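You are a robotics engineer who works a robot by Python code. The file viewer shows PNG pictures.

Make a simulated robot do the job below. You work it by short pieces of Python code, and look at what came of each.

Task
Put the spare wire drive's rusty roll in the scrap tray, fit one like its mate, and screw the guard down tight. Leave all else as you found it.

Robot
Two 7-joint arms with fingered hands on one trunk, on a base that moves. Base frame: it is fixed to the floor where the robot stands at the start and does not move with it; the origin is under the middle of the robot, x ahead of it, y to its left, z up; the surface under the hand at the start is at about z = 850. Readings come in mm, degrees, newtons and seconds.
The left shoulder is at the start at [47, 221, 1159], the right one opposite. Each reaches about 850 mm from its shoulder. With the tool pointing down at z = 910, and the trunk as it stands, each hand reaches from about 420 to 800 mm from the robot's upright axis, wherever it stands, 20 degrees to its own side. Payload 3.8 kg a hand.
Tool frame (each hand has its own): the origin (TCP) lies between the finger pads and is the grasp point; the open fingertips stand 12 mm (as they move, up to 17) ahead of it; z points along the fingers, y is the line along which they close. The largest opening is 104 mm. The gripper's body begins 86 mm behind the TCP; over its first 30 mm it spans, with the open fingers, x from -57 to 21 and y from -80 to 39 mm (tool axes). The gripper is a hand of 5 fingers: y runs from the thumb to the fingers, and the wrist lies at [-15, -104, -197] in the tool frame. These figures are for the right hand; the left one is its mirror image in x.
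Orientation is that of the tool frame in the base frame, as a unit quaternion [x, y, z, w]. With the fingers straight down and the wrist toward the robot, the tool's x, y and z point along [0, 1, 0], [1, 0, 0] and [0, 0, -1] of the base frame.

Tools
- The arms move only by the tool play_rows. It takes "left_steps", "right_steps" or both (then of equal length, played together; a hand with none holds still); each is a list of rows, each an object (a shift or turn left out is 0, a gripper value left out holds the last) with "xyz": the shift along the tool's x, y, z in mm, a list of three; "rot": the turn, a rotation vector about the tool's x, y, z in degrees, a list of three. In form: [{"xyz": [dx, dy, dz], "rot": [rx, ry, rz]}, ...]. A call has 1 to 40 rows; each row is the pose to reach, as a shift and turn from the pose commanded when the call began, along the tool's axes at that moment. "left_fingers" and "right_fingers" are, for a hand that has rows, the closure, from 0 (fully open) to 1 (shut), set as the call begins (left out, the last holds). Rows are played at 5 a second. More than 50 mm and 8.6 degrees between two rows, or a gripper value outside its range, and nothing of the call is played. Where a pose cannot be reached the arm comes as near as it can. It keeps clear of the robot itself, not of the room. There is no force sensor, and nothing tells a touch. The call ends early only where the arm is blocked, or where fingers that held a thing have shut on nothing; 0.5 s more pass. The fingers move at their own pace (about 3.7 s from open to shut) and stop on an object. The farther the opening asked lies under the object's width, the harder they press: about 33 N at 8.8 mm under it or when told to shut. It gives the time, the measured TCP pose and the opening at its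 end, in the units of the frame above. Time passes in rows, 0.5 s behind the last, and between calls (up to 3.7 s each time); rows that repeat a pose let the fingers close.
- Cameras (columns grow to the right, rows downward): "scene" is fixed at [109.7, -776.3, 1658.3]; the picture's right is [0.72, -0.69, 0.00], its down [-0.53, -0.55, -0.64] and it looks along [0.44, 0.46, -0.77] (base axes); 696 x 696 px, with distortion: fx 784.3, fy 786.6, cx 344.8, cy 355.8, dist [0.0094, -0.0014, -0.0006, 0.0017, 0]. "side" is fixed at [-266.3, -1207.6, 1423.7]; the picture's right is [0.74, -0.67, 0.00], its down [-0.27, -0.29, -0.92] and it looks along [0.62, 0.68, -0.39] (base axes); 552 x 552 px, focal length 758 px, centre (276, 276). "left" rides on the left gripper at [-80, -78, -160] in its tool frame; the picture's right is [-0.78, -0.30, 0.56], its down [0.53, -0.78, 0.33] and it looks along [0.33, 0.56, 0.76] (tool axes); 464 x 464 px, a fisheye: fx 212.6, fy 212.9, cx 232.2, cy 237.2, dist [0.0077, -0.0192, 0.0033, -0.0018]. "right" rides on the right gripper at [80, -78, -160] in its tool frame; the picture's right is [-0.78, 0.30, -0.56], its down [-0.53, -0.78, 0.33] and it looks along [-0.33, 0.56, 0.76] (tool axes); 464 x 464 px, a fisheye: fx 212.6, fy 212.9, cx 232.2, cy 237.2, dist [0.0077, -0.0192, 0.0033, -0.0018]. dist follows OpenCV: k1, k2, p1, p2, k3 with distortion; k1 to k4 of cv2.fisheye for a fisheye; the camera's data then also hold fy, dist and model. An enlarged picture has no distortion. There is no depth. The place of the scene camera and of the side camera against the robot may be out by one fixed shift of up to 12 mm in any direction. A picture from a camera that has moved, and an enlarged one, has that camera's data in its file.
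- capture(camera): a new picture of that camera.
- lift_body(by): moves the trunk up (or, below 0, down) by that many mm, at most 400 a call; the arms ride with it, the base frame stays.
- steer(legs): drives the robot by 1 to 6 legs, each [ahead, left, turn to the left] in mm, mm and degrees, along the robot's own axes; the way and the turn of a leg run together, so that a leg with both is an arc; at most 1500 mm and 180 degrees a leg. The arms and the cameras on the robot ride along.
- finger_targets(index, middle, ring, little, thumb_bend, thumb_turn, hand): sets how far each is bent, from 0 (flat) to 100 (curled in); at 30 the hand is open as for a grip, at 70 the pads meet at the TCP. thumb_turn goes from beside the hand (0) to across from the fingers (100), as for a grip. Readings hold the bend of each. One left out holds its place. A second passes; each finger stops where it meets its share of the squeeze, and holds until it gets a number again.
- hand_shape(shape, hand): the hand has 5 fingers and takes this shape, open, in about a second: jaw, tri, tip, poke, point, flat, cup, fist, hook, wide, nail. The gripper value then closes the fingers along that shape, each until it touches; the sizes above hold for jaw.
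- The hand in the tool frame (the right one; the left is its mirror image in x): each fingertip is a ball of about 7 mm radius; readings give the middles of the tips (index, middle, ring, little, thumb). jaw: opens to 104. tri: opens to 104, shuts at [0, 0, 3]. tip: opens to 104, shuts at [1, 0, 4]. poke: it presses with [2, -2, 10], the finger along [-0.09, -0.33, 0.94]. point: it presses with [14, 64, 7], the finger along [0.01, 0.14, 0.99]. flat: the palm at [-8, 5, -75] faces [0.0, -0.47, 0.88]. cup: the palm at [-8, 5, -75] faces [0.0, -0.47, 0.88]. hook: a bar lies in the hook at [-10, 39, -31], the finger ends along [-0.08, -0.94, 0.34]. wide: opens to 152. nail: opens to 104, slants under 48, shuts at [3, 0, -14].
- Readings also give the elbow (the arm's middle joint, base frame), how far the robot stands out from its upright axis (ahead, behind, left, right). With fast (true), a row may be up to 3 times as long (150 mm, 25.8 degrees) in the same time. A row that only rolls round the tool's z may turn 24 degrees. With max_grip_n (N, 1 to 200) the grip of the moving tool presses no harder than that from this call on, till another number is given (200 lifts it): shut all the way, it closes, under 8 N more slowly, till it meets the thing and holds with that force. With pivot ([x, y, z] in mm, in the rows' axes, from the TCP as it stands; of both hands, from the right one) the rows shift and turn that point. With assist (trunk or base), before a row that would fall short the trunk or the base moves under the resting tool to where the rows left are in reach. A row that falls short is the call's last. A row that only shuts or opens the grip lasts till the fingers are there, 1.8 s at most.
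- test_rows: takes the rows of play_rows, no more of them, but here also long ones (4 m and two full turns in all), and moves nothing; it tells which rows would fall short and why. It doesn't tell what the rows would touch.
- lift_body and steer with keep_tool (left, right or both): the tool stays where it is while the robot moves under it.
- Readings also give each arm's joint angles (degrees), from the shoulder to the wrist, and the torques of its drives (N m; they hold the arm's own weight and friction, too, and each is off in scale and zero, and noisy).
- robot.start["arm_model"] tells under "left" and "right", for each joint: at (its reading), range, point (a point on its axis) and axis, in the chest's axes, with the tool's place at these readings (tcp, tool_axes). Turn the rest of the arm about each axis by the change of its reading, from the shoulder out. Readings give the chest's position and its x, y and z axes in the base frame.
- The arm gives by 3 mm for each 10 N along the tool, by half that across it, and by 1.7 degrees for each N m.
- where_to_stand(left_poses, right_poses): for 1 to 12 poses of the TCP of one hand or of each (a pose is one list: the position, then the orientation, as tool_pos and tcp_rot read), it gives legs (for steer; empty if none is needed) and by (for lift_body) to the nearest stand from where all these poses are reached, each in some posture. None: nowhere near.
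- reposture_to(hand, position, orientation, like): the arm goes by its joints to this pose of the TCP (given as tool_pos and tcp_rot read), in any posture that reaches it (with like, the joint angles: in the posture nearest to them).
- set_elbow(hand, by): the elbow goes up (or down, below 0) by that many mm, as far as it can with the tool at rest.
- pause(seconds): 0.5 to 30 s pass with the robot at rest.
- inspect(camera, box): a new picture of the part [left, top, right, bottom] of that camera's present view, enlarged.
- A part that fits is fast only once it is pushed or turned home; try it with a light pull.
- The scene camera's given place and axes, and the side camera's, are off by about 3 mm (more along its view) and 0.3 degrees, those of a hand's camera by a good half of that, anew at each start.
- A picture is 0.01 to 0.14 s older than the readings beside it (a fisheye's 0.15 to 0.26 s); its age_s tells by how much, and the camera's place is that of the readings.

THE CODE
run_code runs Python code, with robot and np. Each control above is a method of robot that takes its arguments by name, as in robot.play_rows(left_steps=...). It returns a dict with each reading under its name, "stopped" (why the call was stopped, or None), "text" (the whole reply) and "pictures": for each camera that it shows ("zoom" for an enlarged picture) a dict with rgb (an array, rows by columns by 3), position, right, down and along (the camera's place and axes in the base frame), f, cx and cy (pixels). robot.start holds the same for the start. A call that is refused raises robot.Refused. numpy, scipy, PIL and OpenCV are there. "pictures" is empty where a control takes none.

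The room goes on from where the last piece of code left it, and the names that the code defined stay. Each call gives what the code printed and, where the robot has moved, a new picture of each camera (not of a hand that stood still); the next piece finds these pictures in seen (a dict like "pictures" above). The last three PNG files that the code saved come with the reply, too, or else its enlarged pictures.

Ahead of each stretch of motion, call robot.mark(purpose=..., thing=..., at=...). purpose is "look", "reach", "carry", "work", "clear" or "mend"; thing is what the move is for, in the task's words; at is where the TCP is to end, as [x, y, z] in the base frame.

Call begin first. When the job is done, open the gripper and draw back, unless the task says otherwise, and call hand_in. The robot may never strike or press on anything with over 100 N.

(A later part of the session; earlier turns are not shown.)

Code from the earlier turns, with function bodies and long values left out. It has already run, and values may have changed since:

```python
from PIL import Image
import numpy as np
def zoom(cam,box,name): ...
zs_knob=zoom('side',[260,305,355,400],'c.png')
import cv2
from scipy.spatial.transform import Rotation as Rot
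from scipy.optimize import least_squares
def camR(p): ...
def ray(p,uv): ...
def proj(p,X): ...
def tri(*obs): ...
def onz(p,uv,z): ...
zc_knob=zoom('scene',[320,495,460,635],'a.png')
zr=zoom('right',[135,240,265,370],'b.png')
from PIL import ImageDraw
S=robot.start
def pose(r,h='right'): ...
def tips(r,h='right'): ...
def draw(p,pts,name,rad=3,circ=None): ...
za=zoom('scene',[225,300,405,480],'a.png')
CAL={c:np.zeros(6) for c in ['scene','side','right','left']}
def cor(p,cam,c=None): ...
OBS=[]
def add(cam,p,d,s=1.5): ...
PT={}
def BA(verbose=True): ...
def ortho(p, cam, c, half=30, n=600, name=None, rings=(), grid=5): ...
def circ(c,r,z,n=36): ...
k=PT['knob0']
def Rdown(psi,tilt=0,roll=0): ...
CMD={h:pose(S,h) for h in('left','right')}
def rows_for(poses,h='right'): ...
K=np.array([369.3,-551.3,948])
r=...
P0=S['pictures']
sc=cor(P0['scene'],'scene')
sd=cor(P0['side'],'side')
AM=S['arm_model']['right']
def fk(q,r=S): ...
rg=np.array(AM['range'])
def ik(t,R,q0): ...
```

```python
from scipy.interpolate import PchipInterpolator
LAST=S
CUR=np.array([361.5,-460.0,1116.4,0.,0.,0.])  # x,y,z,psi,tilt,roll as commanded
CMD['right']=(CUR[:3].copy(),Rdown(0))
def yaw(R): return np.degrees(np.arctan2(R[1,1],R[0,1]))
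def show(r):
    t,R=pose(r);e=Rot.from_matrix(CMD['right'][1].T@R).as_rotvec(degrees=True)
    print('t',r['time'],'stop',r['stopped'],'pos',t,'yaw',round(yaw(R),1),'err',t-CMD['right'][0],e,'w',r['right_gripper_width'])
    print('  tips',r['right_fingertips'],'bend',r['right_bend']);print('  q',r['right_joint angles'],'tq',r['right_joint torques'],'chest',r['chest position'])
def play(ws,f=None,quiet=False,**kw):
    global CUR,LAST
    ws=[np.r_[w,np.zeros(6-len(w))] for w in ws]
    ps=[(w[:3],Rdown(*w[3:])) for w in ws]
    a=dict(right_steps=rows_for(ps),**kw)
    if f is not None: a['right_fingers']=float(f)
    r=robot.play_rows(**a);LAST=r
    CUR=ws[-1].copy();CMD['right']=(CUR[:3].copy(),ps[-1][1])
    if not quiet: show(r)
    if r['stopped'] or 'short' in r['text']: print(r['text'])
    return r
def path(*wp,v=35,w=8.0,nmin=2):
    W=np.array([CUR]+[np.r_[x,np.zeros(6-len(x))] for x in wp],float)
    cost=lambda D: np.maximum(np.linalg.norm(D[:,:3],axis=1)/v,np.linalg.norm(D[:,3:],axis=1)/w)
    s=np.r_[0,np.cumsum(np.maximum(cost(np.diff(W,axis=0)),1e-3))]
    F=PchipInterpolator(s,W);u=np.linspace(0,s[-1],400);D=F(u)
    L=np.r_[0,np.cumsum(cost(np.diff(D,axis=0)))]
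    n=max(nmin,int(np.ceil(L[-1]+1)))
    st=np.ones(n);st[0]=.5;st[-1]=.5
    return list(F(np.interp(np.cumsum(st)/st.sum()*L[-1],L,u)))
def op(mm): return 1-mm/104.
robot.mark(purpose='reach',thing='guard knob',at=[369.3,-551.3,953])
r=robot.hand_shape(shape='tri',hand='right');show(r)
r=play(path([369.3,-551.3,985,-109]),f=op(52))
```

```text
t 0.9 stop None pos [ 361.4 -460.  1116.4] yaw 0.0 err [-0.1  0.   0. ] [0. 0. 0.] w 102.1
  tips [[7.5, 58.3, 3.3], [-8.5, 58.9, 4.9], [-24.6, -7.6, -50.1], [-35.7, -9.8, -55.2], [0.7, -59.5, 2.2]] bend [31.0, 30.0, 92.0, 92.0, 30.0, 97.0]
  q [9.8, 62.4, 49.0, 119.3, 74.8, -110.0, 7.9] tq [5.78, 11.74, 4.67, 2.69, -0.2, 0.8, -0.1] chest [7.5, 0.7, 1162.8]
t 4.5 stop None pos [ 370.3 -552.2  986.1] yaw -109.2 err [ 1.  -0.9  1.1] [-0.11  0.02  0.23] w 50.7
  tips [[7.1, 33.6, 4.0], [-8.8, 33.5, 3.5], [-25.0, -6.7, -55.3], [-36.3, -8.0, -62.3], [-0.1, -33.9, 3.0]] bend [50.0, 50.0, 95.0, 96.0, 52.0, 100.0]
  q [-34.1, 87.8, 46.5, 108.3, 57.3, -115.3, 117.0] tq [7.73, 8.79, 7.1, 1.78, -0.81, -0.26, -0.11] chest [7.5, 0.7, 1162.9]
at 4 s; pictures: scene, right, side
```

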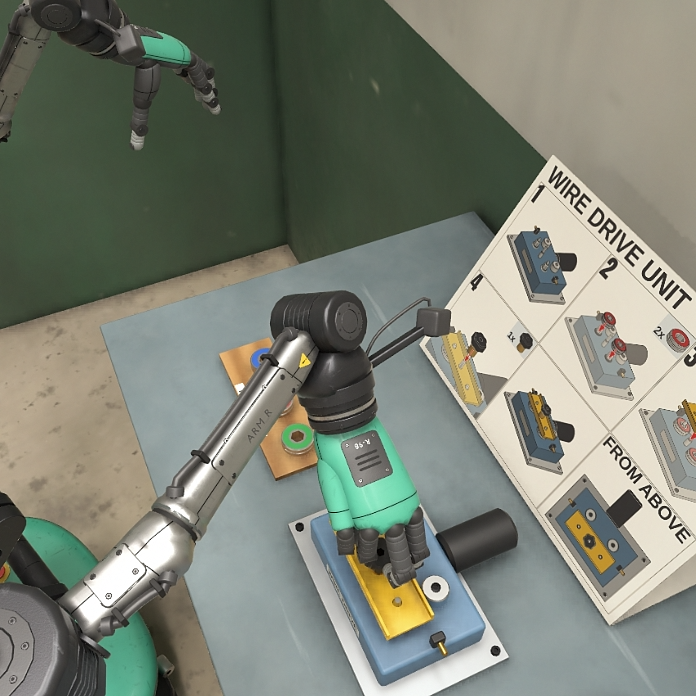

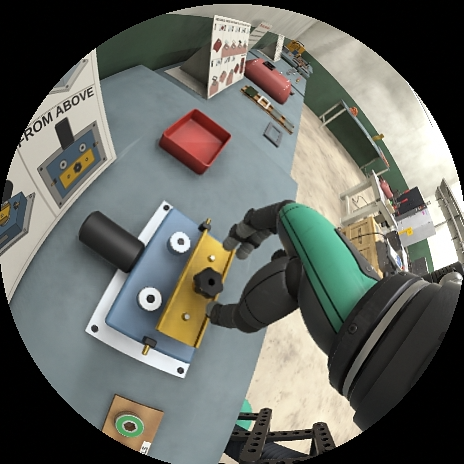

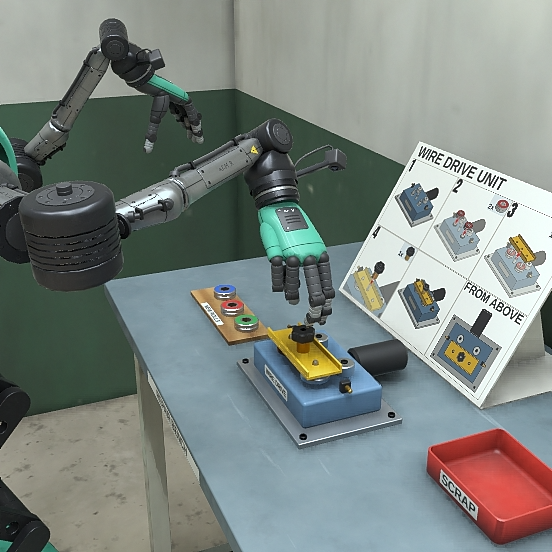

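```python
h1=zoom('right',[130,215,250,335],'a.png');draw(cor(h1,'right'),np.r_[[PT[n] for n in PT],tips(LAST)],'a.png',rad=2)
h2=zoom('right',[75,285,195,385],'b.png');draw(cor(h2,'right'),np.r_[[PT[n] for n in PT],tips(LAST)],'b.png',rad=2)
h3=zoom('side',[265,270,360,365],'c.png');draw(cor(h3,'side'),tips(LAST),'c.png',circ=7)
print(robot.capture(camera='right').keys())
```

```text
dict_keys(['stopped', 'text', 'taken', 'pictures'])
at 4 s; pictures: a.png, b.png, c.png
```

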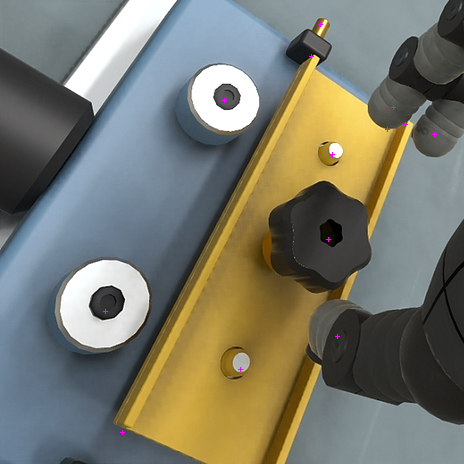

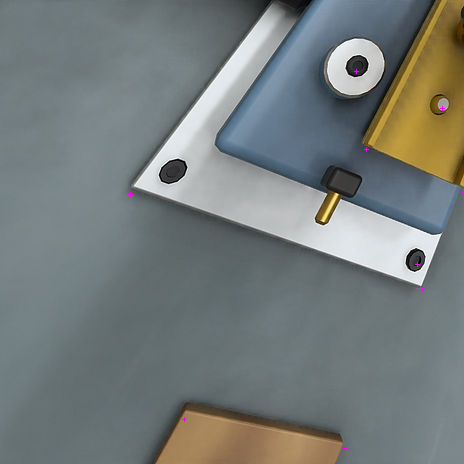

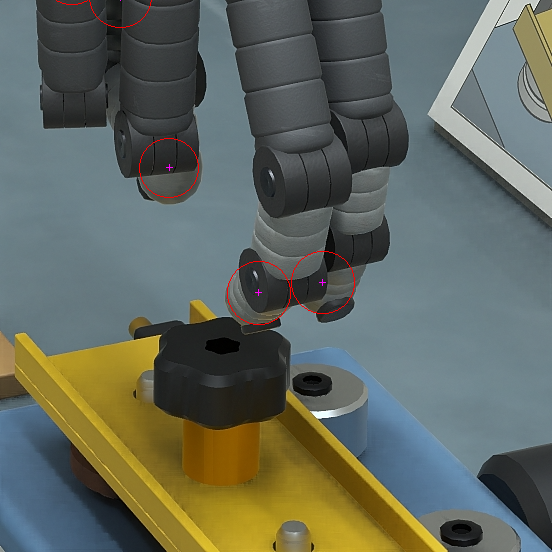

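```python
add('right',h1,{'knob0':(332,233),'pinN':(335,150),'pinF':(241,361),'idlN':(227,96),'idlF':(107,301)},1.5)
add('right',h2,{'plT':(131,188),'plL':(422,286),'scrA':(417,260),'bdNR':(185,411),'bdNL':(343,442)},2)
add('right',seen['right'],{'green':(127.5,425),'plR':(165,201)},0.8)
BA()
ortho(h1,'right',PT['knob0'],name='a.png',rings=(14,16.5))
draw(cor(h1,'right'),tips(LAST),'b.png',circ=7)
print(pose(LAST)[1].T@(h1['position']-pose(LAST)[0]),pose(S)[1].T@(zr['position']-pose(S)[0]))
```

```text
cost 55.82795050183045 88
{'scene': array([-8.71,  0.83, -4.73,  0.05,  0.49,  0.19]), 'side': array([-10.2 ,  -1.51,  -1.25,  -0.16,   0.05,  -0.16]), 'right': array([ 0.83, -0.19, -3.99,  0.09, -0.06, -0.02]), 'left': array([-0.11,  2.37, -0.22, -0.14, -0.  ,  0.18])} [-7.68  4.54  2.02]
bdFL [ 455.87 -171.61  853.51] [1.01 1.28 1.66]
bdNL [ 384.45 -369.81  854.74] [0.52 0.63 1.33]
bdNR [ 452.17 -394.52  854.89] [0.7 0.7 1.9]
blue [ 487.44 -232.1   869.04] [1.02 1.08 1.54]
brassN [ 354.84 -654.01  907.42] [0.72 0.7  1.31]
gFLo [ 368.58 -479.68  927.43] [0.64 0.69 1.23]
gFRo [ 415.38 -497.2   927.71] [0.49 0.39 1.09]
gNRo [ 367.97 -625.82  928.96] [0.63 0.59 1.21]
green [ 437.46 -351.21  868.38] [0.67 0.74 1.37]
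idlF [ 422.9  -529.66  915.55] [0.4  0.34 1.07]
idlN [ 395.15 -605.22  915.88] [0.44 0.47 1.07]
knob0 [ 368.13 -552.51  952.89] [0.4  0.4  0.93]
pinF [ 382.27 -514.88  925.55] [0.36 0.34 1.15]
pinN [ 354.59 -590.39  925.71] [0.42 0.44 1.02]
plL [ 354.58 -425.73  855.06] [0.52 0.56 1.39]
plN [ 276.9  -641.48  856.88] [0.67 0.78 1.42]
plR [ 414.94 -692.71  858.13] [0.72 0.74 1.5 ]
plT [ 495.42 -476.54  855.12] [0.81 0.58 2.03]
red [ 455.42 -292.45  869.16] [0.9  0.92 1.43]
scrA [ 360.89 -438.27  859.24] [0.52 0.54 1.38]
scrB [ 409.05 -679.54  862.77] [0.91 0.8  1.71]
scrC [ 290.15 -634.41  860.56] [0.67 0.77 1.41]
out right green [2.55 1.76]
[  79.69  -77.13 -160.03] [  79.3  -77.5 -161.1]
at 4 s; pictures: a.png, b.png
```

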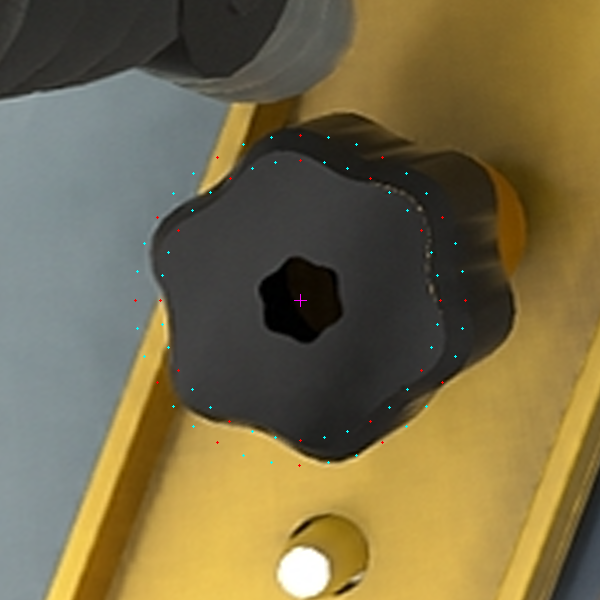

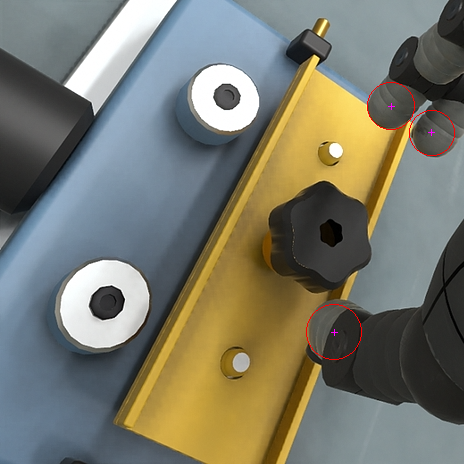

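```python
LEVEL=[['plL','plR','plT','plN'],['bdFL','bdNL','bdNR'],['blue','red','green'],['pinN','pinF'],['idlN','idlF'],['gFLo','gFRo','gNRo'],['scrA','scrB','scrC']]
def fproj(p,c,X):
    R=p['_R']@Rot.from_rotvec(np.radians(c[3:])).as_matrix();o=p['position']+p['_R']@c[:3]
    v=(X-o)@R;x=v[:,:2]/v[:,2:];m=p.get('model')
    if m=='fisheye':
        r=np.linalg.norm(x,axis=1,keepdims=True);th=np.arctan(r);k=p['dist'];x=x/r*th*(1+k[0]*th**2+k[1]*th**4+k[2]*th**6+k[3]*th**8)
    return x*[p['f'],p.get('fy',p['f'])]+[p['cx'],p['cy']]
SHOT={}
def BA(verbose=True):
    names=sorted({o[2] for o in OBS if isinstance(o[2],str)})
    names=[n for n in names if sum(1 for o in OBS if isinstance(o[2],str) and o[2]==n)>1]
    obs=[o for o in OBS if not isinstance(o[2],str) or o[2] in names]
    cams=list(CAL);shots=list(dict.fromkeys(tuple(o[1]['position']) for o in obs if o[0]=='right'))
    G={}
    for o in obs: o[1]['_R']=camR(o[1]);G.setdefault(id(o[1]),[]).append(o)
    obs=[o for g in G.values() for o in g]
    X0=[tri(*[(cor(o[1],o[0]),o[3]) for o in obs if isinstance(o[2],str) and o[2]==n])[0] for n in names]
    k=27+6*len(shots)
    x0=np.r_[np.concatenate([CAL[c] for c in cams]),np.zeros(3+6*len(shots)),np.concatenate(X0)]
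    def f(x):
        C={c:x[6*i:6*i+6] for i,c in enumerate(cams)};sh=x[24:27];E=dict(zip(shots,x[27:k].reshape(-1,6)));P=dict(zip(names,x[k:].reshape(-1,3)))
        r=[]
        for g in G.values():
            cam,p=g[0][:2];c=C[cam]+(E[tuple(p['position'])] if cam=='right' else 0)
            X=np.array([P[o[2]] if isinstance(o[2],str) else o[2] for o in g])
            r.append(((fproj(p,c,X)-np.array([o[3] for o in g]))/np.array([[o[4]] for o in g])).ravel())
        for c in cams:
            if c in('scene','side'):
                R=camR(S['pictures'][c]);r.append((C[c][:3]-R.T@sh)/[2.5,2.5,4]);r.append(C[c][3:]/0.25)
            else: r.append(C[c][:3]/[1.3,1.3,2]);r.append(C[c][3:]/0.15)
        r.append(sh/6)
        for e in E.values(): r.append(e/[.5,.5,.5,.15,.15,.15])
        for L in LEVEL:
            z=np.array([P[n][2] for n in L if n in P]);r.append((z-z.mean())/0.2)
        return np.concatenate(r)
    s=least_squares(f,x0)
    cov=np.sqrt(np.diag(np.linalg.inv(s.jac.T@s.jac)))
    for i,c in enumerate(cams): CAL[c]=s.x[6*i:6*i+6]
    SHOT.update(dict(zip(shots,s.x[27:k].reshape(-1,6))))
    PT.update(dict(zip(names,s.x[k:].reshape(-1,3))))
    if verbose:
        print('cost',2*s.cost,len(s.fun)-len(x0));print(CAL,s.x[24:27]);print(s.x[27:k].reshape(-1,6))
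        for n,e in zip(names,cov[k:].reshape(-1,3)): print(n,PT[n],e)
        for o,r in zip(obs,s.fun[:2*len(obs)].reshape(-1,2)):
            if np.abs(r).max()>2: print('out',o[0],o[2],r)
BA()
print(fk(LAST['right_joint angles'],LAST)[0])
for p,r in((h1,LAST),(zr,S)): print(Rot.from_matrix(pose(r)[1].T@camR(p)).as_rotvec(degrees=True))
```

```text
cost 54.85483324810086 108
{'scene': array([-8.  ,  2.15, -2.79,  0.14,  0.42,  0.24]), 'side': array([-11.08,   0.94,  -1.4 ,  -0.02,   0.09,   0.05]), 'right': array([ 0.63,  0.25, -3.37,  0.06, -0.09, -0.05]), 'left': array([ 0.06,  2.27, -0.41, -0.14,  0.01,  0.16])} [-7.99  4.32  0.01]
[[ 0.08 -0.16 -0.14  0.03 -0.01  0.21]
 [ 0.01  0.2  -0.07  0.03 -0.08 -0.26]]
bdFL [ 455.75 -172.11  855.57] [1.01 1.24 1.31]
bdNL [ 384.21 -369.5   855.6 ] [0.74 0.78 1.3 ]
bdNR [ 451.73 -394.05  855.6 ] [0.84 0.76 1.32]
blue [ 487.52 -232.1   870.09] [1.04 1.1  1.26]
brassN [ 355.14 -652.81  906.32] [0.94 0.94 1.29]
gFLo [ 368.42 -479.26  927.8 ] [0.7  0.72 1.02]
gFRo [ 415.19 -496.68  927.81] [0.68 0.63 1.01]
gNRo [ 368.34 -624.67  927.83] [0.77 0.79 1.01]
green [ 436.81 -351.37  870.02] [0.8  0.82 1.26]
idlF [ 422.81 -528.92  915.3 ] [0.66 0.63 1.03]
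idlN [ 395.3  -604.28  915.27] [0.72 0.76 1.03]
knob0 [ 368.22 -551.82  952.56] [0.66 0.66 0.95]
pinF [ 382.19 -514.23  925.3 ] [0.64 0.62 1.03]
pinN [ 354.73 -589.54  925.27] [0.71 0.73 1.01]
plL [ 354.36 -425.3   856.12] [0.74 0.75 1.26]
plN [ 276.63 -640.35  856.16] [0.9  1.06 1.27]
plR [ 415.55 -691.29  856.18] [0.97 1.02 1.27]
plT [ 494.82 -475.78  856.14] [0.9  0.76 1.27]
red [ 455.41 -292.3   870.09] [0.95 0.98 1.26]
scrA [ 360.68 -437.78  860.14] [0.74 0.74 1.27]
scrB [ 410.03 -677.88  860.2 ] [1.01 1.   1.28]
scrC [ 289.82 -633.36  860.15] [0.9  1.05 1.27]
out right green [2.4  1.65]
[ 369.62 -551.03  985.38]
[-38.59  38.42 143.61]
[-38.68  38.48 143.52]
at 4 s; pictures: none, as the robot has not moved
```

```python
def rebase(d):
    global CUR
    CUR[:3]+=d;CMD['right']=(CUR[:3].copy(),CMD['right'][1])
rebase(np.array([0.4,-0.3,0.9]))
KX,KY=368.2,-551.9
robot.mark(purpose='reach',thing='guard knob',at=[KX,KY,949])
r=play(path([KX,KY,949,-109],v=18))
r=play([CUR]*3,f=op(16))
def looks(box_side=[260,290,355,385],box_r=[175,235,295,355]):
    a=zoom('right',box_r,'a.png');b=zoom('side',box_side,'b.png');return a,b
g1,s1=looks()
```

```text
t 5.7 stop None pos [ 367.5 -552.2  949.7] yaw -109.0 err [-0.7 -0.3  0.7] [0. 0. 0.] w 50.7
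  tips [[7.1, 33.6, 4.0], [-8.8, 33.5, 3.5], [-25.0, -6.7, -55.3], [-36.3, -8.0, -62.3], [-0.1, -33.9, 3.0]] bend [50.0, 50.0, 95.0, 96.0, 52.0, 100.0]
  q [-35.9, 86.7, 42.9, 108.8, 55.9, -110.8, 119.5] tq [6.88, 9.38, 6.95, 1.67, -0.68, -0.18, -0.05] chest [7.4, 0.7, 1162.9]
t 7.7 stop None pos [ 367.4 -552.3  949.6] yaw -109.0 err [-0.8 -0.4  0.6] [0. 0. 0.] w 23.1
  tips [[8.5, 17.0, 4.2], [-8.4, 16.9, 4.4], [-25.1, -7.3, -64.5], [-37.2, -6.7, -70.3], [-0.5, -23.0, 3.7]] bend [62.0, 62.0, 100.0, 100.0, 59.0, 100.0]
  q [-35.9, 86.7, 42.9, 108.8, 55.9, -110.8, 119.5] tq [7.51, 9.38, 7.55, 1.37, -0.98, -0.04, 0.04] chest [7.4, 0.7, 1162.9]
at 8 s; pictures: scene, right, side, a.png, b.png
```

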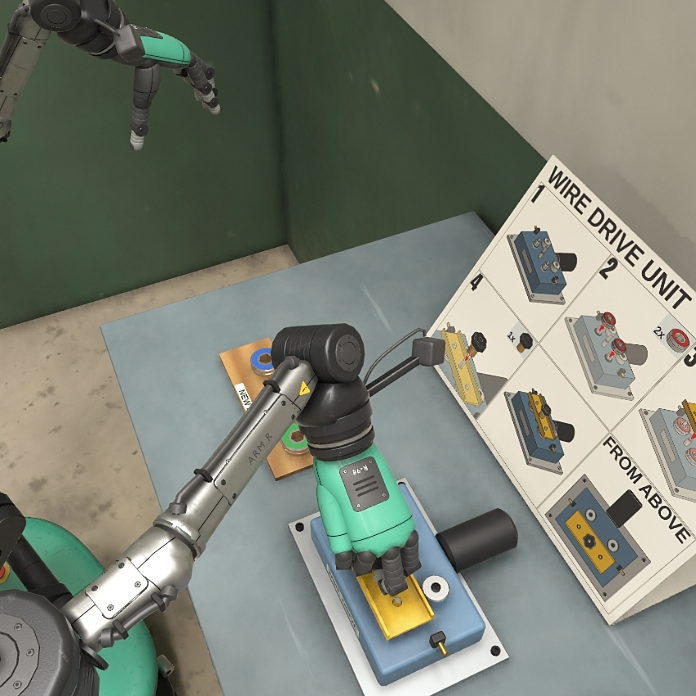

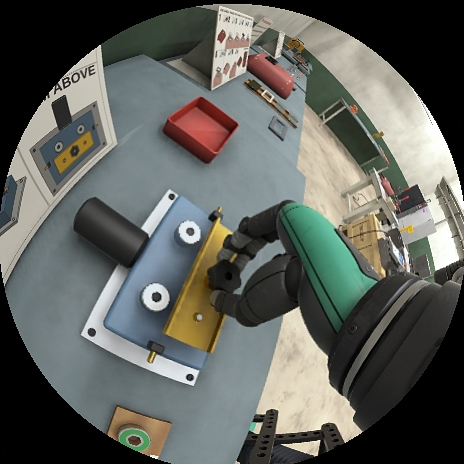

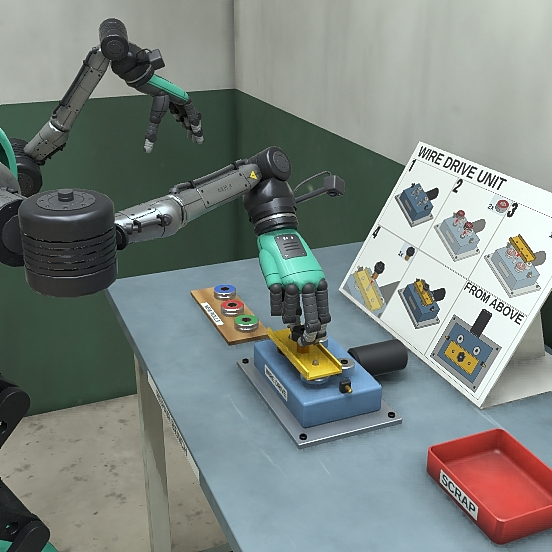

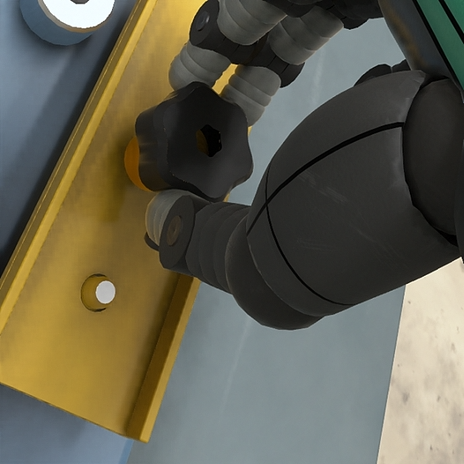

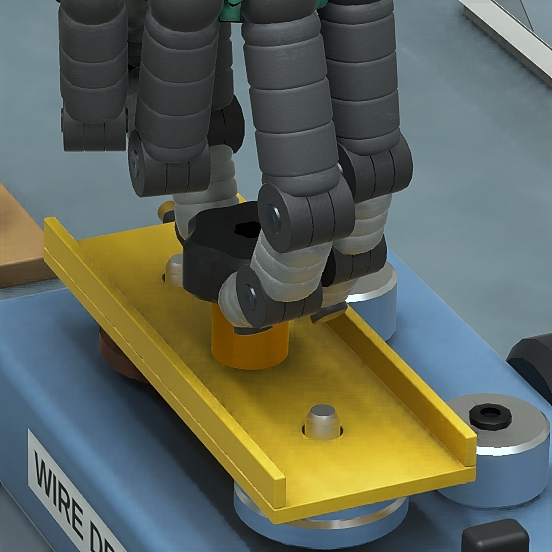

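```python
g1=zoom('right',[195,235,270,320],'a.png')
draw(cor(g1,'right'),tips(LAST),'a.png',circ=7)
draw(cor(s1,'side'),tips(LAST),'b.png',circ=7)
ortho(g1,'right',PT['knob0'],name='c.png',rings=(14,16.5),half=30)
t,R=pose(LAST);print(R.T@(g1['position']-t),R.T@(PT['knob0']-t),fk(LAST['right_joint angles'],LAST)[0])
print(LAST['text'])
```

```text
[  80.2   -77.32 -160.6 ] [ 0.62 -0.72 -2.96] [ 367.92 -551.9   949.43]
time: 7.7
left_tool_pos: [553.3, -3.9, 1083.6]
left_tcp_rot: [0.707, 0.707, -0.001, -0.001]
left_gripper_width: 103.6
left_shape: jaw
left_bend: [30.0, 30.0, 30.0, 30.0, 30.0, 97.0]
left_fingertips: [[-5.5, 57.9, 2.4], [10.9, 59.3, 3.5], [28.3, 60.2, 0.3], [43.1, 57.5, -18.7], [0.1, -58.8, 2.1]]
left_joint angles: [67.7, -4.1, -31.7, 93.3, 9.6, -115.0, 35.0]
left_joint torques: [10.16, -3.11, 3.83, 3.43, -0.52, 0.54, -0.07]
left_elbow: [310.4, 186.4, 1037.5]
right_tool_pos: [367.4, -552.3, 949.6]
right_tcp_rot: [0.986, -0.165, 0.0, 0.0]
right_gripper_width: 23.1
right_shape: tri
right_bend: [62.0, 62.0, 100.0, 100.0, 59.0, 100.0]
right_fingertips: [[8.5, 17.0, 4.2], [-8.4, 16.9, 4.4], [-25.1, -7.3, -64.5], [-37.2, -6.7, -70.3], [-0.5, -23.0, 3.7]]
right_joint angles: [-35.9, 86.7, 42.9, 108.8, 55.9, -110.8, 119.5]
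right_joint torques: [7.51, 9.38, 7.55, 1.37, -0.98, -0.04, 0.04]
right_elbow: [62.2, -513.0, 1144.9]
right joints allow a turn about the tool's z of: [60.0, -270.0]
trunk travel left (down, up): [-236.0, 221.0]
robot x, y, heading: [0.5, 0.1, -0.0]
stands out: [629.0, 316.0, 301.0, 606.0]
chest position: [7.4, 0.7, 1162.9]
chest axes: [[0.9917, -0.0001, -0.1283], [0.0001, 1.0, 0.0002], [0.1283, -0.0002, 0.9917]]
at 8 s; pictures: a.png, b.png, c.png
```

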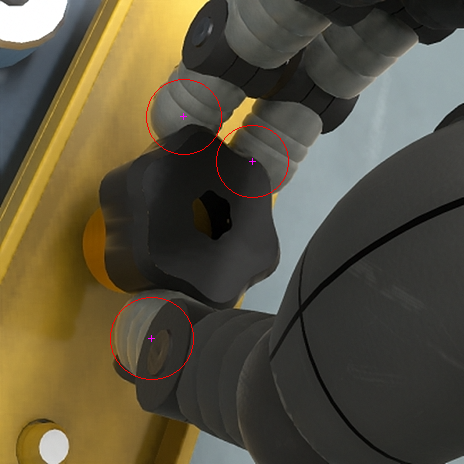

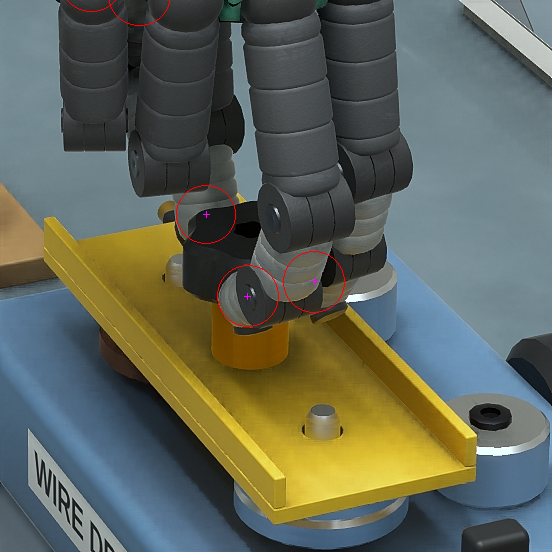

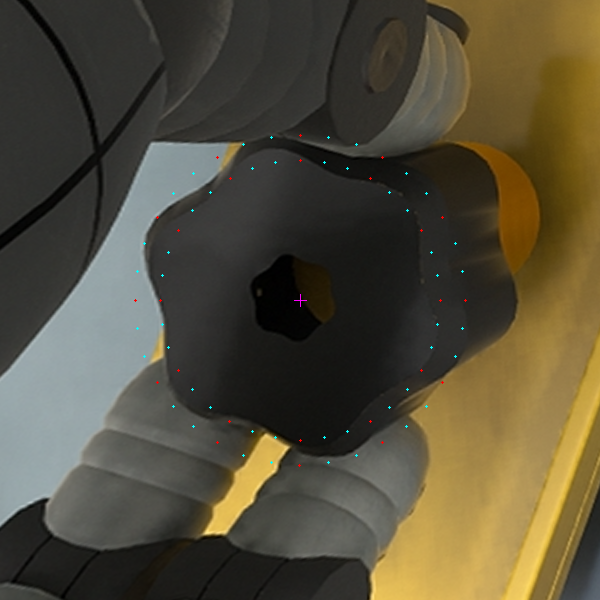

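```python
KX,KY=368.0,-551.6
def turn(psi,z=None,step=15,**kw):
    a=CUR.copy();b=np.array([KX,KY,a[2] if z is None else z,psi,0,0])
    n=int(np.ceil(abs(psi-a[3])/step))+1;st=np.ones(n);st[0]=st[-1]=.5;u=np.cumsum(st)/st.sum()
    return play([a+(b-a)*x for x in u],**kw)
robot.mark(purpose='work',thing='guard knob (unscrew)',at=[KX,KY,950])
r=turn(71,950,step=8.4)
print([l for l in r['text'].split('\n') if 'allow' in l])
g2=zoom('right',[170,220,290,340],'a.png');s2=zoom('side',[260,290,355,385],'b.png')
ortho(g2,'right',PT['knob0'],name='c.png',rings=(14,16.5),half=50)
```

```text
t 12.8 stop None pos [ 369.5 -550.7  949.9] yaw 71.4 err [ 1.5  0.9 -0.1] [-0.17 -0.32 -0.36] w 21.3
  tips [[9.2, 17.4, 4.0], [-8.0, 17.6, 4.6], [-24.8, -4.0, -66.2], [-36.8, -5.9, -70.4], [-0.2, -21.0, 3.2]] bend [61.0, 62.0, 100.0, 100.0, 59.0, 100.0]
  q [-30.2, 82.3, 43.3, 74.7, 119.9, -93.7, -89.5] tq [6.23, 12.16, 7.62, 1.11, 0.21, -0.59, -0.02] chest [8.5, 0.4, 1164.4]
["right joints allow a turn about the tool's z of: [240.0, -90.0]"]
at 13 s; pictures: scene, right, side, a.png, b.png, c.png
```

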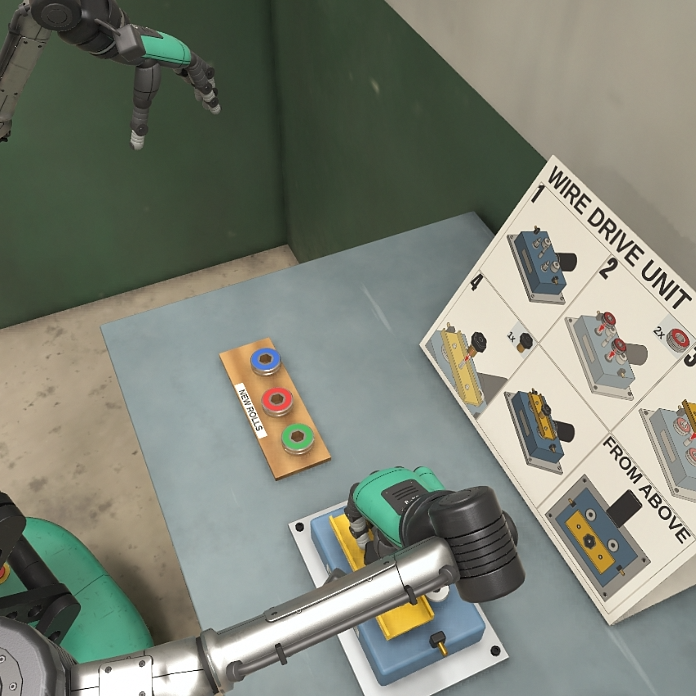

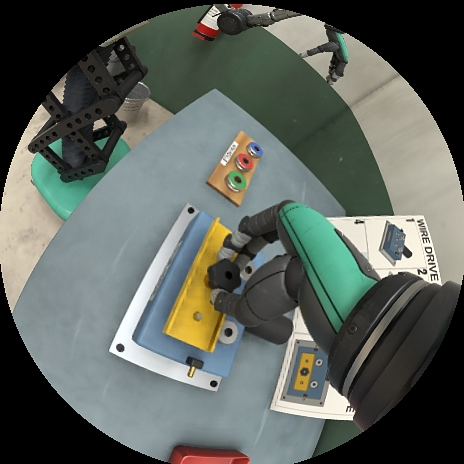

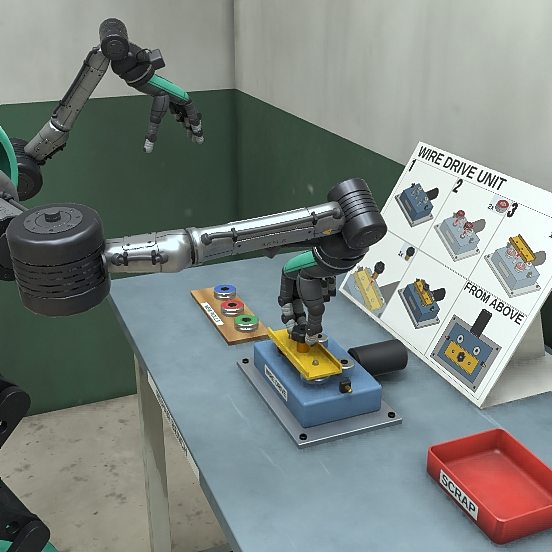

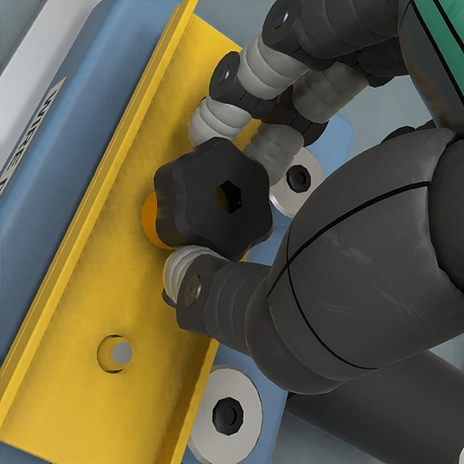

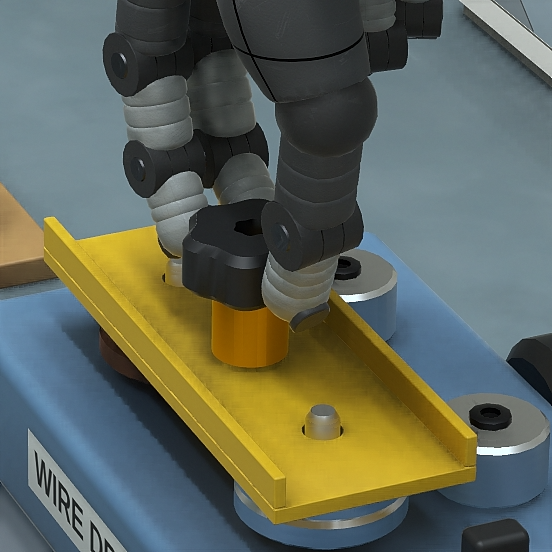

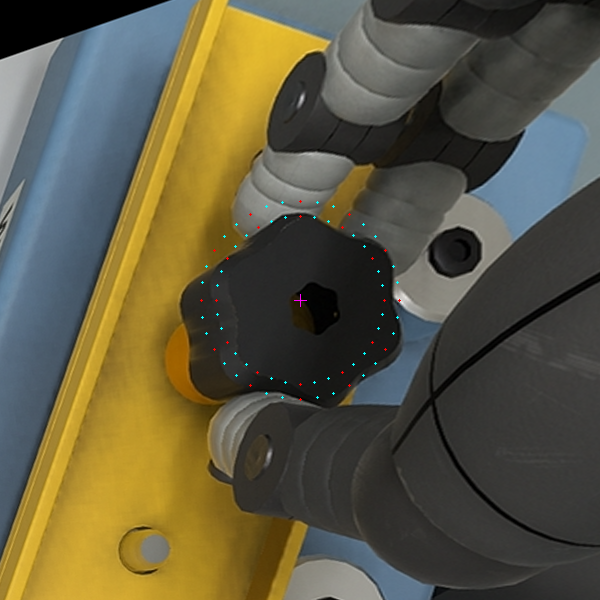

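```python
def edge(p,cols=(240,260),rows=(335,385)):
    a=p['rgb'][rows[0]:rows[1],cols[0]:cols[1]].astype(float).mean(1);g=a[:,1]/a[:,0];return g
print(edge(s1)[22:42]);print(edge(s2)[22:42])
h4=zoom('right',[100,290,245,400],'a.png');draw(cor(h4,'right'),np.array([PT[n] for n in PT]),'a.png',rad=2)
h5=zoom('right',[180,125,280,225],'b.png');draw(cor(h5,'right'),np.array([PT[n] for n in PT]),'b.png',rad=2)
zsr=zoom('scene',[210,335,350,485],'c.png')
t,R=pose(LAST);print(R.T@(h4['position']-t),h4['position'],g2['position'],fk(LAST['right_joint angles'],LAST)[0],h4['age_s'])
```

```text
[0.63 0.63 0.63 0.63 0.63 0.63 0.63 0.63 0.63 0.63 0.64 0.67 0.69 0.74 0.79 0.82 0.8  0.81 0.81 0.81]
[0.64 0.64 0.64 0.64 0.64 0.64 0.64 0.64 0.65 0.69 0.69 0.74 0.81 0.81 0.8  0.82 0.82 0.82 0.82 0.82]
[  78.44  -79.69 -161.18] [ 268.7 -601.3 1110.4] [ 268.7 -601.3 1110.4] [ 370.57 -551.23  951.41] 0.238
at 13 s; pictures: a.png, b.png, c.png
```

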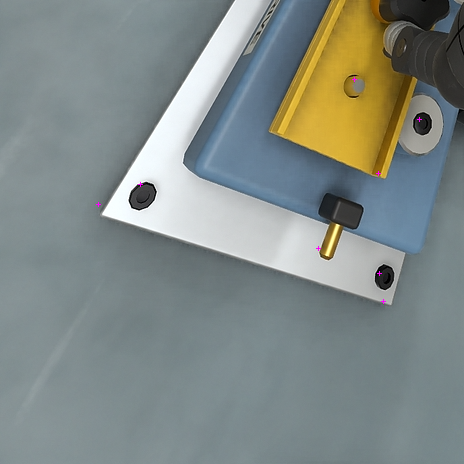

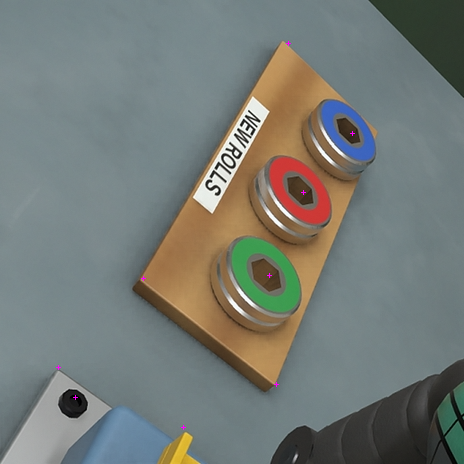

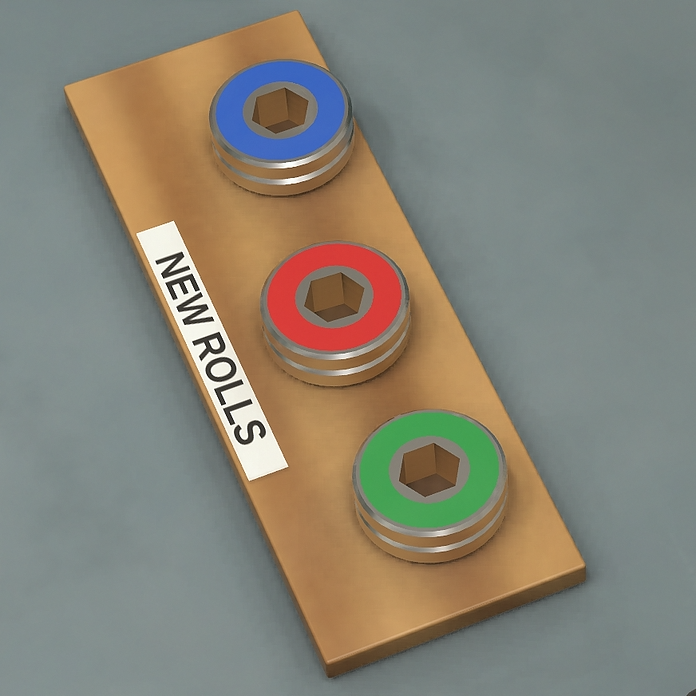

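```python
add('right',h4,{'plN':(101,215),'scrC':(143,196),'scrB':(386,277),'plR':(391,304),'pinN':(359,86),'idlN':(423,124),'brassN':(327,255)},1.5)
OBS.pop()
add('right',g2,{'pinN':(122,353),'idlF':(300,178),'idlN':(230,416)},1.5)
add('right',h5,{'green':(266,275),'red':(301,191),'blue':(348,131),'bdFL':(283,41),'bdNL':(142,279),'bdNR':(274,386),'plL':(58,371),'scrA':(74,401)},1.5)
add('scene',zsr,{'blue':(280,110),'red':(334,296),'green':(430,469),'bdFL':(64,88),'bdNL':(327,665),'bdNR':(586,567)},1.5)
import inspect as _i
SHOTSIG=np.array([1.1,1.1,1.0,.22,.22,.22])
def BA(verbose=True):
    names=sorted({o[2] for o in OBS if isinstance(o[2],str)})
    names=[n for n in names if sum(1 for o in OBS if isinstance(o[2],str) and o[2]==n)>1]
    obs=[o for o in OBS if not isinstance(o[2],str) or o[2] in names]
    cams=list(CAL);shots=list(dict.fromkeys(tuple(o[1]['position']) for o in obs if o[0]=='right'))
    G={}
    for o in obs: o[1]['_R']=camR(o[1]);G.setdefault(id(o[1]),[]).append(o)
    obs=[o for g in G.values() for o in g]
    X0=[tri(*[(cor(o[1],o[0]),o[3]) for o in obs if isinstance(o[2],str) and o[2]==n])[0] for n in names]
    k=27+6*len(shots)
    x0=np.r_[np.concatenate([CAL[c] for c in cams]),np.zeros(3+6*len(shots)),np.concatenate(X0)]
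    def f(x):
        C={c:x[6*i:6*i+6] for i,c in enumerate(cams)};sh=x[24:27];E=dict(zip(shots,x[27:k].reshape(-1,6)));P=dict(zip(names,x[k:].reshape(-1,3)))
        r=[]
        for g in G.values():
            cam,p=g[0][:2];c=C[cam]+(E[tuple(p['position'])] if cam=='right' else 0)
            X=np.array([P[o[2]] if isinstance(o[2],str) else o[2] for o in g])
            r.append(((fproj(p,c,X)-np.array([o[3] for o in g]))/np.array([[o[4]] for o in g])).ravel())
        for c in cams:
            if c in('scene','side'):
                R=camR(S['pictures'][c]);r.append((C[c][:3]-R.T@sh)/[2.5,2.5,4]);r.append(C[c][3:]/0.25)
            else: r.append(C[c][:3]/[1.3,1.3,2]);r.append(C[c][3:]/0.15)
        r.append(sh/6)
        for e in E.values(): r.append(e/SHOTSIG)
        for L in LEVEL:
            z=np.array([P[n][2] for n in L if n in P]);r.append((z-z.mean())/0.2)
        return np.concatenate(r)
    s=least_squares(f,x0)
    cov=np.sqrt(np.diag(np.linalg.inv(s.jac.T@s.jac)))
    for i,c in enumerate(cams): CAL[c]=s.x[6*i:6*i+6]
    SHOT.update(dict(zip(shots,s.x[27:k].reshape(-1,6))))
    PT.update(dict(zip(names,s.x[k:].reshape(-1,3))))
    if verbose:
        print('cost',2*s.cost,len(s.fun)-len(x0));print(CAL,s.x[24:27]);print(s.x[27:k].reshape(-1,6))
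        for n,e in zip(names,cov[k:].reshape(-1,3)): print(n,PT[n],e)
        for o,r in zip(obs,s.fun[:2*len(obs)].reshape(-1,2)):
            if np.abs(r).max()>2: print('out',o[0],o[2],r)
BA()
r=turn(139,951.5,step=8.4)
s3=zoom('side',[260,290,355,385],'b.png');g3=zoom('right',[150,210,290,350],'a.png')
print(edge(s3)[15:42])
```

```text
cost 73.5592486337297 154
{'scene': array([-7.52,  2.5 , -2.45,  0.17,  0.4 ,  0.17]), 'side': array([-9.78,  1.69, -1.68,  0.03,  0.04, -0.05]), 'right': array([ 0.01, -0.67, -2.72, -0.01, -0.02,  0.03]), 'left': array([ 0.1 ,  2.25, -0.23, -0.14,  0.  ,  0.16])} [-7.54  3.6  -0.49]
[[ 0.76 -0.22 -0.95  0.02 -0.05  0.05]
 [ 0.1   0.78 -0.52  0.11 -0.18 -0.48]
 [-0.86 -1.04  0.78 -0.16  0.18  0.49]]
bdFL [ 455.71 -172.25  855.61] [0.79 1.03 1.27]
bdNL [ 384.35 -369.77  855.66] [0.68 0.72 1.26]
bdNR [ 451.75 -394.36  855.61] [0.77 0.69 1.27]
blue [ 487.65 -232.    870.18] [0.82 0.9  1.22]
brassN [ 355.88 -652.97  906.26] [0.92 0.93 1.29]
gFLo [ 368.86 -479.44  927.81] [0.7  0.73 1.01]
gFRo [ 415.66 -496.79  927.82] [0.69 0.65 1.  ]
gNRo [ 368.98 -624.83  927.84] [0.76 0.78 1.01]
green [ 436.85 -351.48  870.11] [0.72 0.73 1.21]
idlF [ 423.24 -529.07  915.34] [0.66 0.63 1.02]
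idlN [ 395.93 -604.48  915.32] [0.71 0.72 1.02]
knob0 [ 368.76 -552.02  952.56] [0.66 0.66 0.96]
pinF [ 382.65 -514.45  925.36] [0.65 0.62 1.03]
pinN [ 355.4  -589.82  925.32] [0.69 0.7  1.02]
plL [ 354.77 -425.54  856.19] [0.71 0.74 1.23]
plN [ 277.02 -640.99  856.23] [0.85 0.9  1.23]
plR [ 416.57 -691.23  856.23] [0.92 0.97 1.23]
plT [ 495.18 -475.87  856.21] [0.89 0.76 1.24]
red [ 455.7  -292.03  870.19] [0.76 0.81 1.21]
scrA [ 360.92 -438.05  860.26] [0.71 0.73 1.23]
scrB [ 410.83 -678.01  860.33] [0.94 0.94 1.23]
scrC [ 290.1  -634.36  860.3 ] [0.84 0.89 1.23]
out right green [2.37 1.75]
t 15.2 stop None pos [ 368.9 -550.1  951. ] yaw 138.8 err [ 0.9  1.5 -0.5] [-0.44 -0.7   0.23] w 21.3
  tips [[9.2, 17.4, 4.0], [-9.4, 17.0, 4.0], [-24.8, -4.0, -66.2], [-36.8, -5.9, -70.4], [-0.2, -21.0, 3.2]] bend [61.0, 62.0, 100.0, 100.0, 59.0, 100.0]
  q [-46.2, 110.3, 34.0, 60.8, 127.2, -111.6, -154.8] tq [11.12, 8.75, 5.86, -1.99, -0.58, -0.97, 0.03] chest [8.2, -0.0, 1162.5]
[0.64 0.64 0.64 0.64 0.64 0.64 0.64 0.64 0.64 0.64 0.64 0.64 0.64 0.64 0.64 0.68 0.7  0.72 0.8  0.83 0.81 0.81 0.82 0.82 0.82 0.81 0.82]
at 15 s; pictures: scene, right, side, b.png, a.png
```

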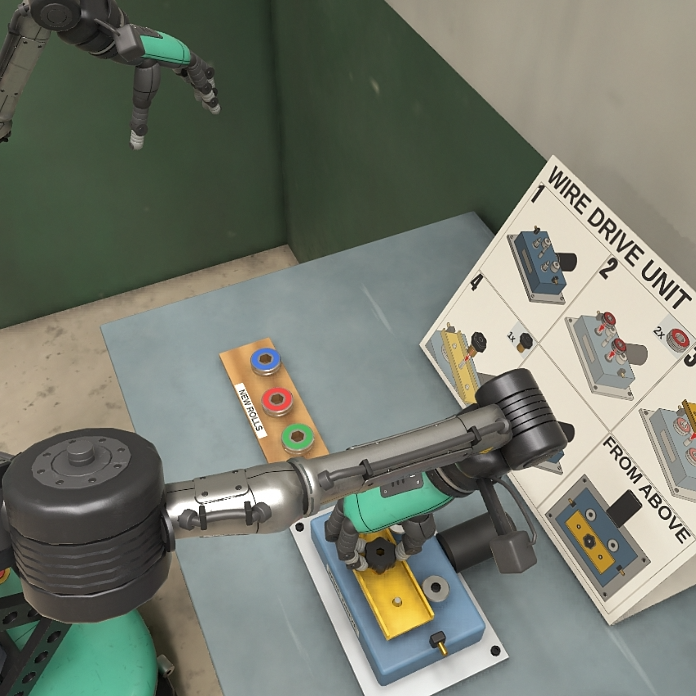

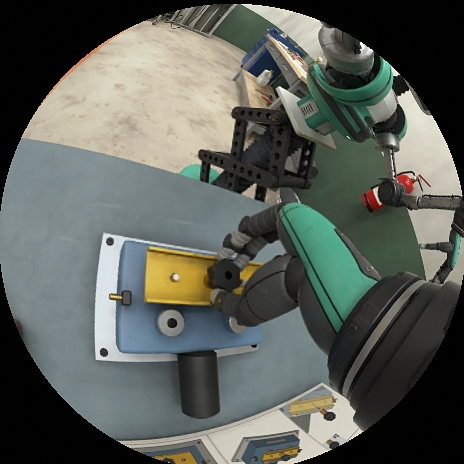

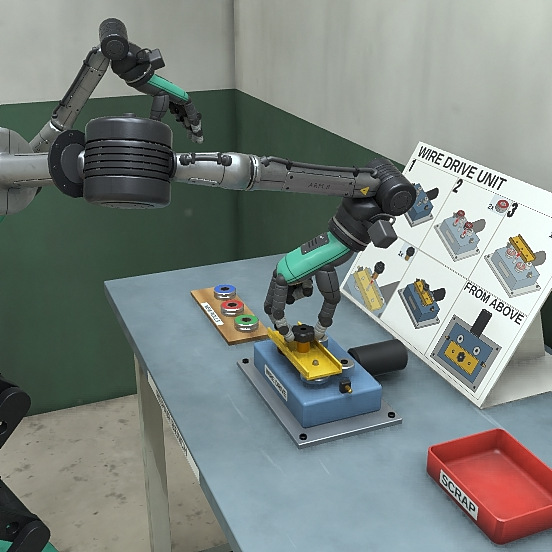

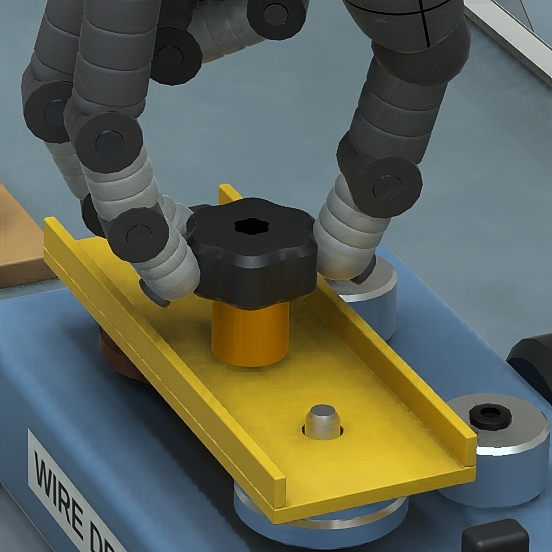

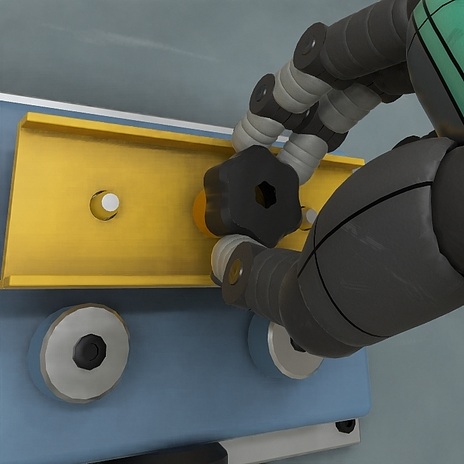

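```python
add('right',g3,{'pinN':(111,202),'idlN':(91,350),'pinF':(311,215)},1.5)
KX,KY=368.7,-551.6
t=robot.test_rows(right_steps=rows_for([(CUR[:3],Rdown(a)) for a in np.arange(124,-162,-15)]));print(t['text'])
robot.mark(purpose='work',thing='guard knob (unscrew)',at=[KX,KY,953])
r=play([CUR],f=op(46))
r=turn(-161,950.5,step=18)
g=zoom('right',[150,210,290,350],'a.png');s=zoom('side',[260,290,355,385],'b.png')
```

```text
right hand would fall short: row 13, 14, 15, 16, 17, 18, 19, 20 (row 13: joint 6, 7 at its end (1 is at the shoulder); short by 1.0 mm and 139.0 degrees; another posture of the arm reaches the last pose; with assist the robot looks for a place from which the rows are in reach)
right fingertips at the last pose, as now bent (base frame): [[354.0, -567.0, 948.0], [349.0, -549.0, 948.0], [363.0, -527.0, 1018.0], [361.0, -515.0, 1022.0], [388.0, -545.0, 949.0]]
t 16.9 stop None pos [ 368.  -552.4  952. ] yaw 138.8 err [ 0.  -0.8  0.5] [-0.21 -0.1   0.23] w 45.8
  tips [[7.6, 30.2, 3.8], [-9.6, 30.0, 4.0], [-25.1, -8.1, -56.5], [-35.7, -7.6, -61.7], [-0.5, -31.9, 3.0]] bend [52.0, 52.0, 96.0, 96.0, 52.0, 100.0]
  q [-46.1, 110.4, 34.0, 60.8, 126.8, -111.9, -154.5] tq [10.31, 8.15, 5.52, -0.58, 0.22, -0.56, -0.05] chest [9.0, 0.2, 1163.3]
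t 21.1 stop None pos [ 368.8 -551.7  951. ] yaw -160.9 err [ 0.1 -0.1  0.5] [-0.25  0.04 -0.12] w 45.8
  tips [[7.6, 30.2, 3.8], [-9.6, 30.0, 4.0], [-25.5, -6.5, -54.0], [-35.7, -7.6, -61.7], [-0.5, -31.9, 3.0]] bend [52.0, 52.0, 95.0, 96.0, 52.0, 100.0]
  q [-38.2, 108.4, 31.7, 83.4, 94.6, -112.5, 163.4] tq [10.52, 8.21, 6.6, -0.24, -0.21, -0.48, -0.07] chest [6.1, 0.1, 1164.7]
at 21 s; pictures: scene, right, side, a.png, b.png
```

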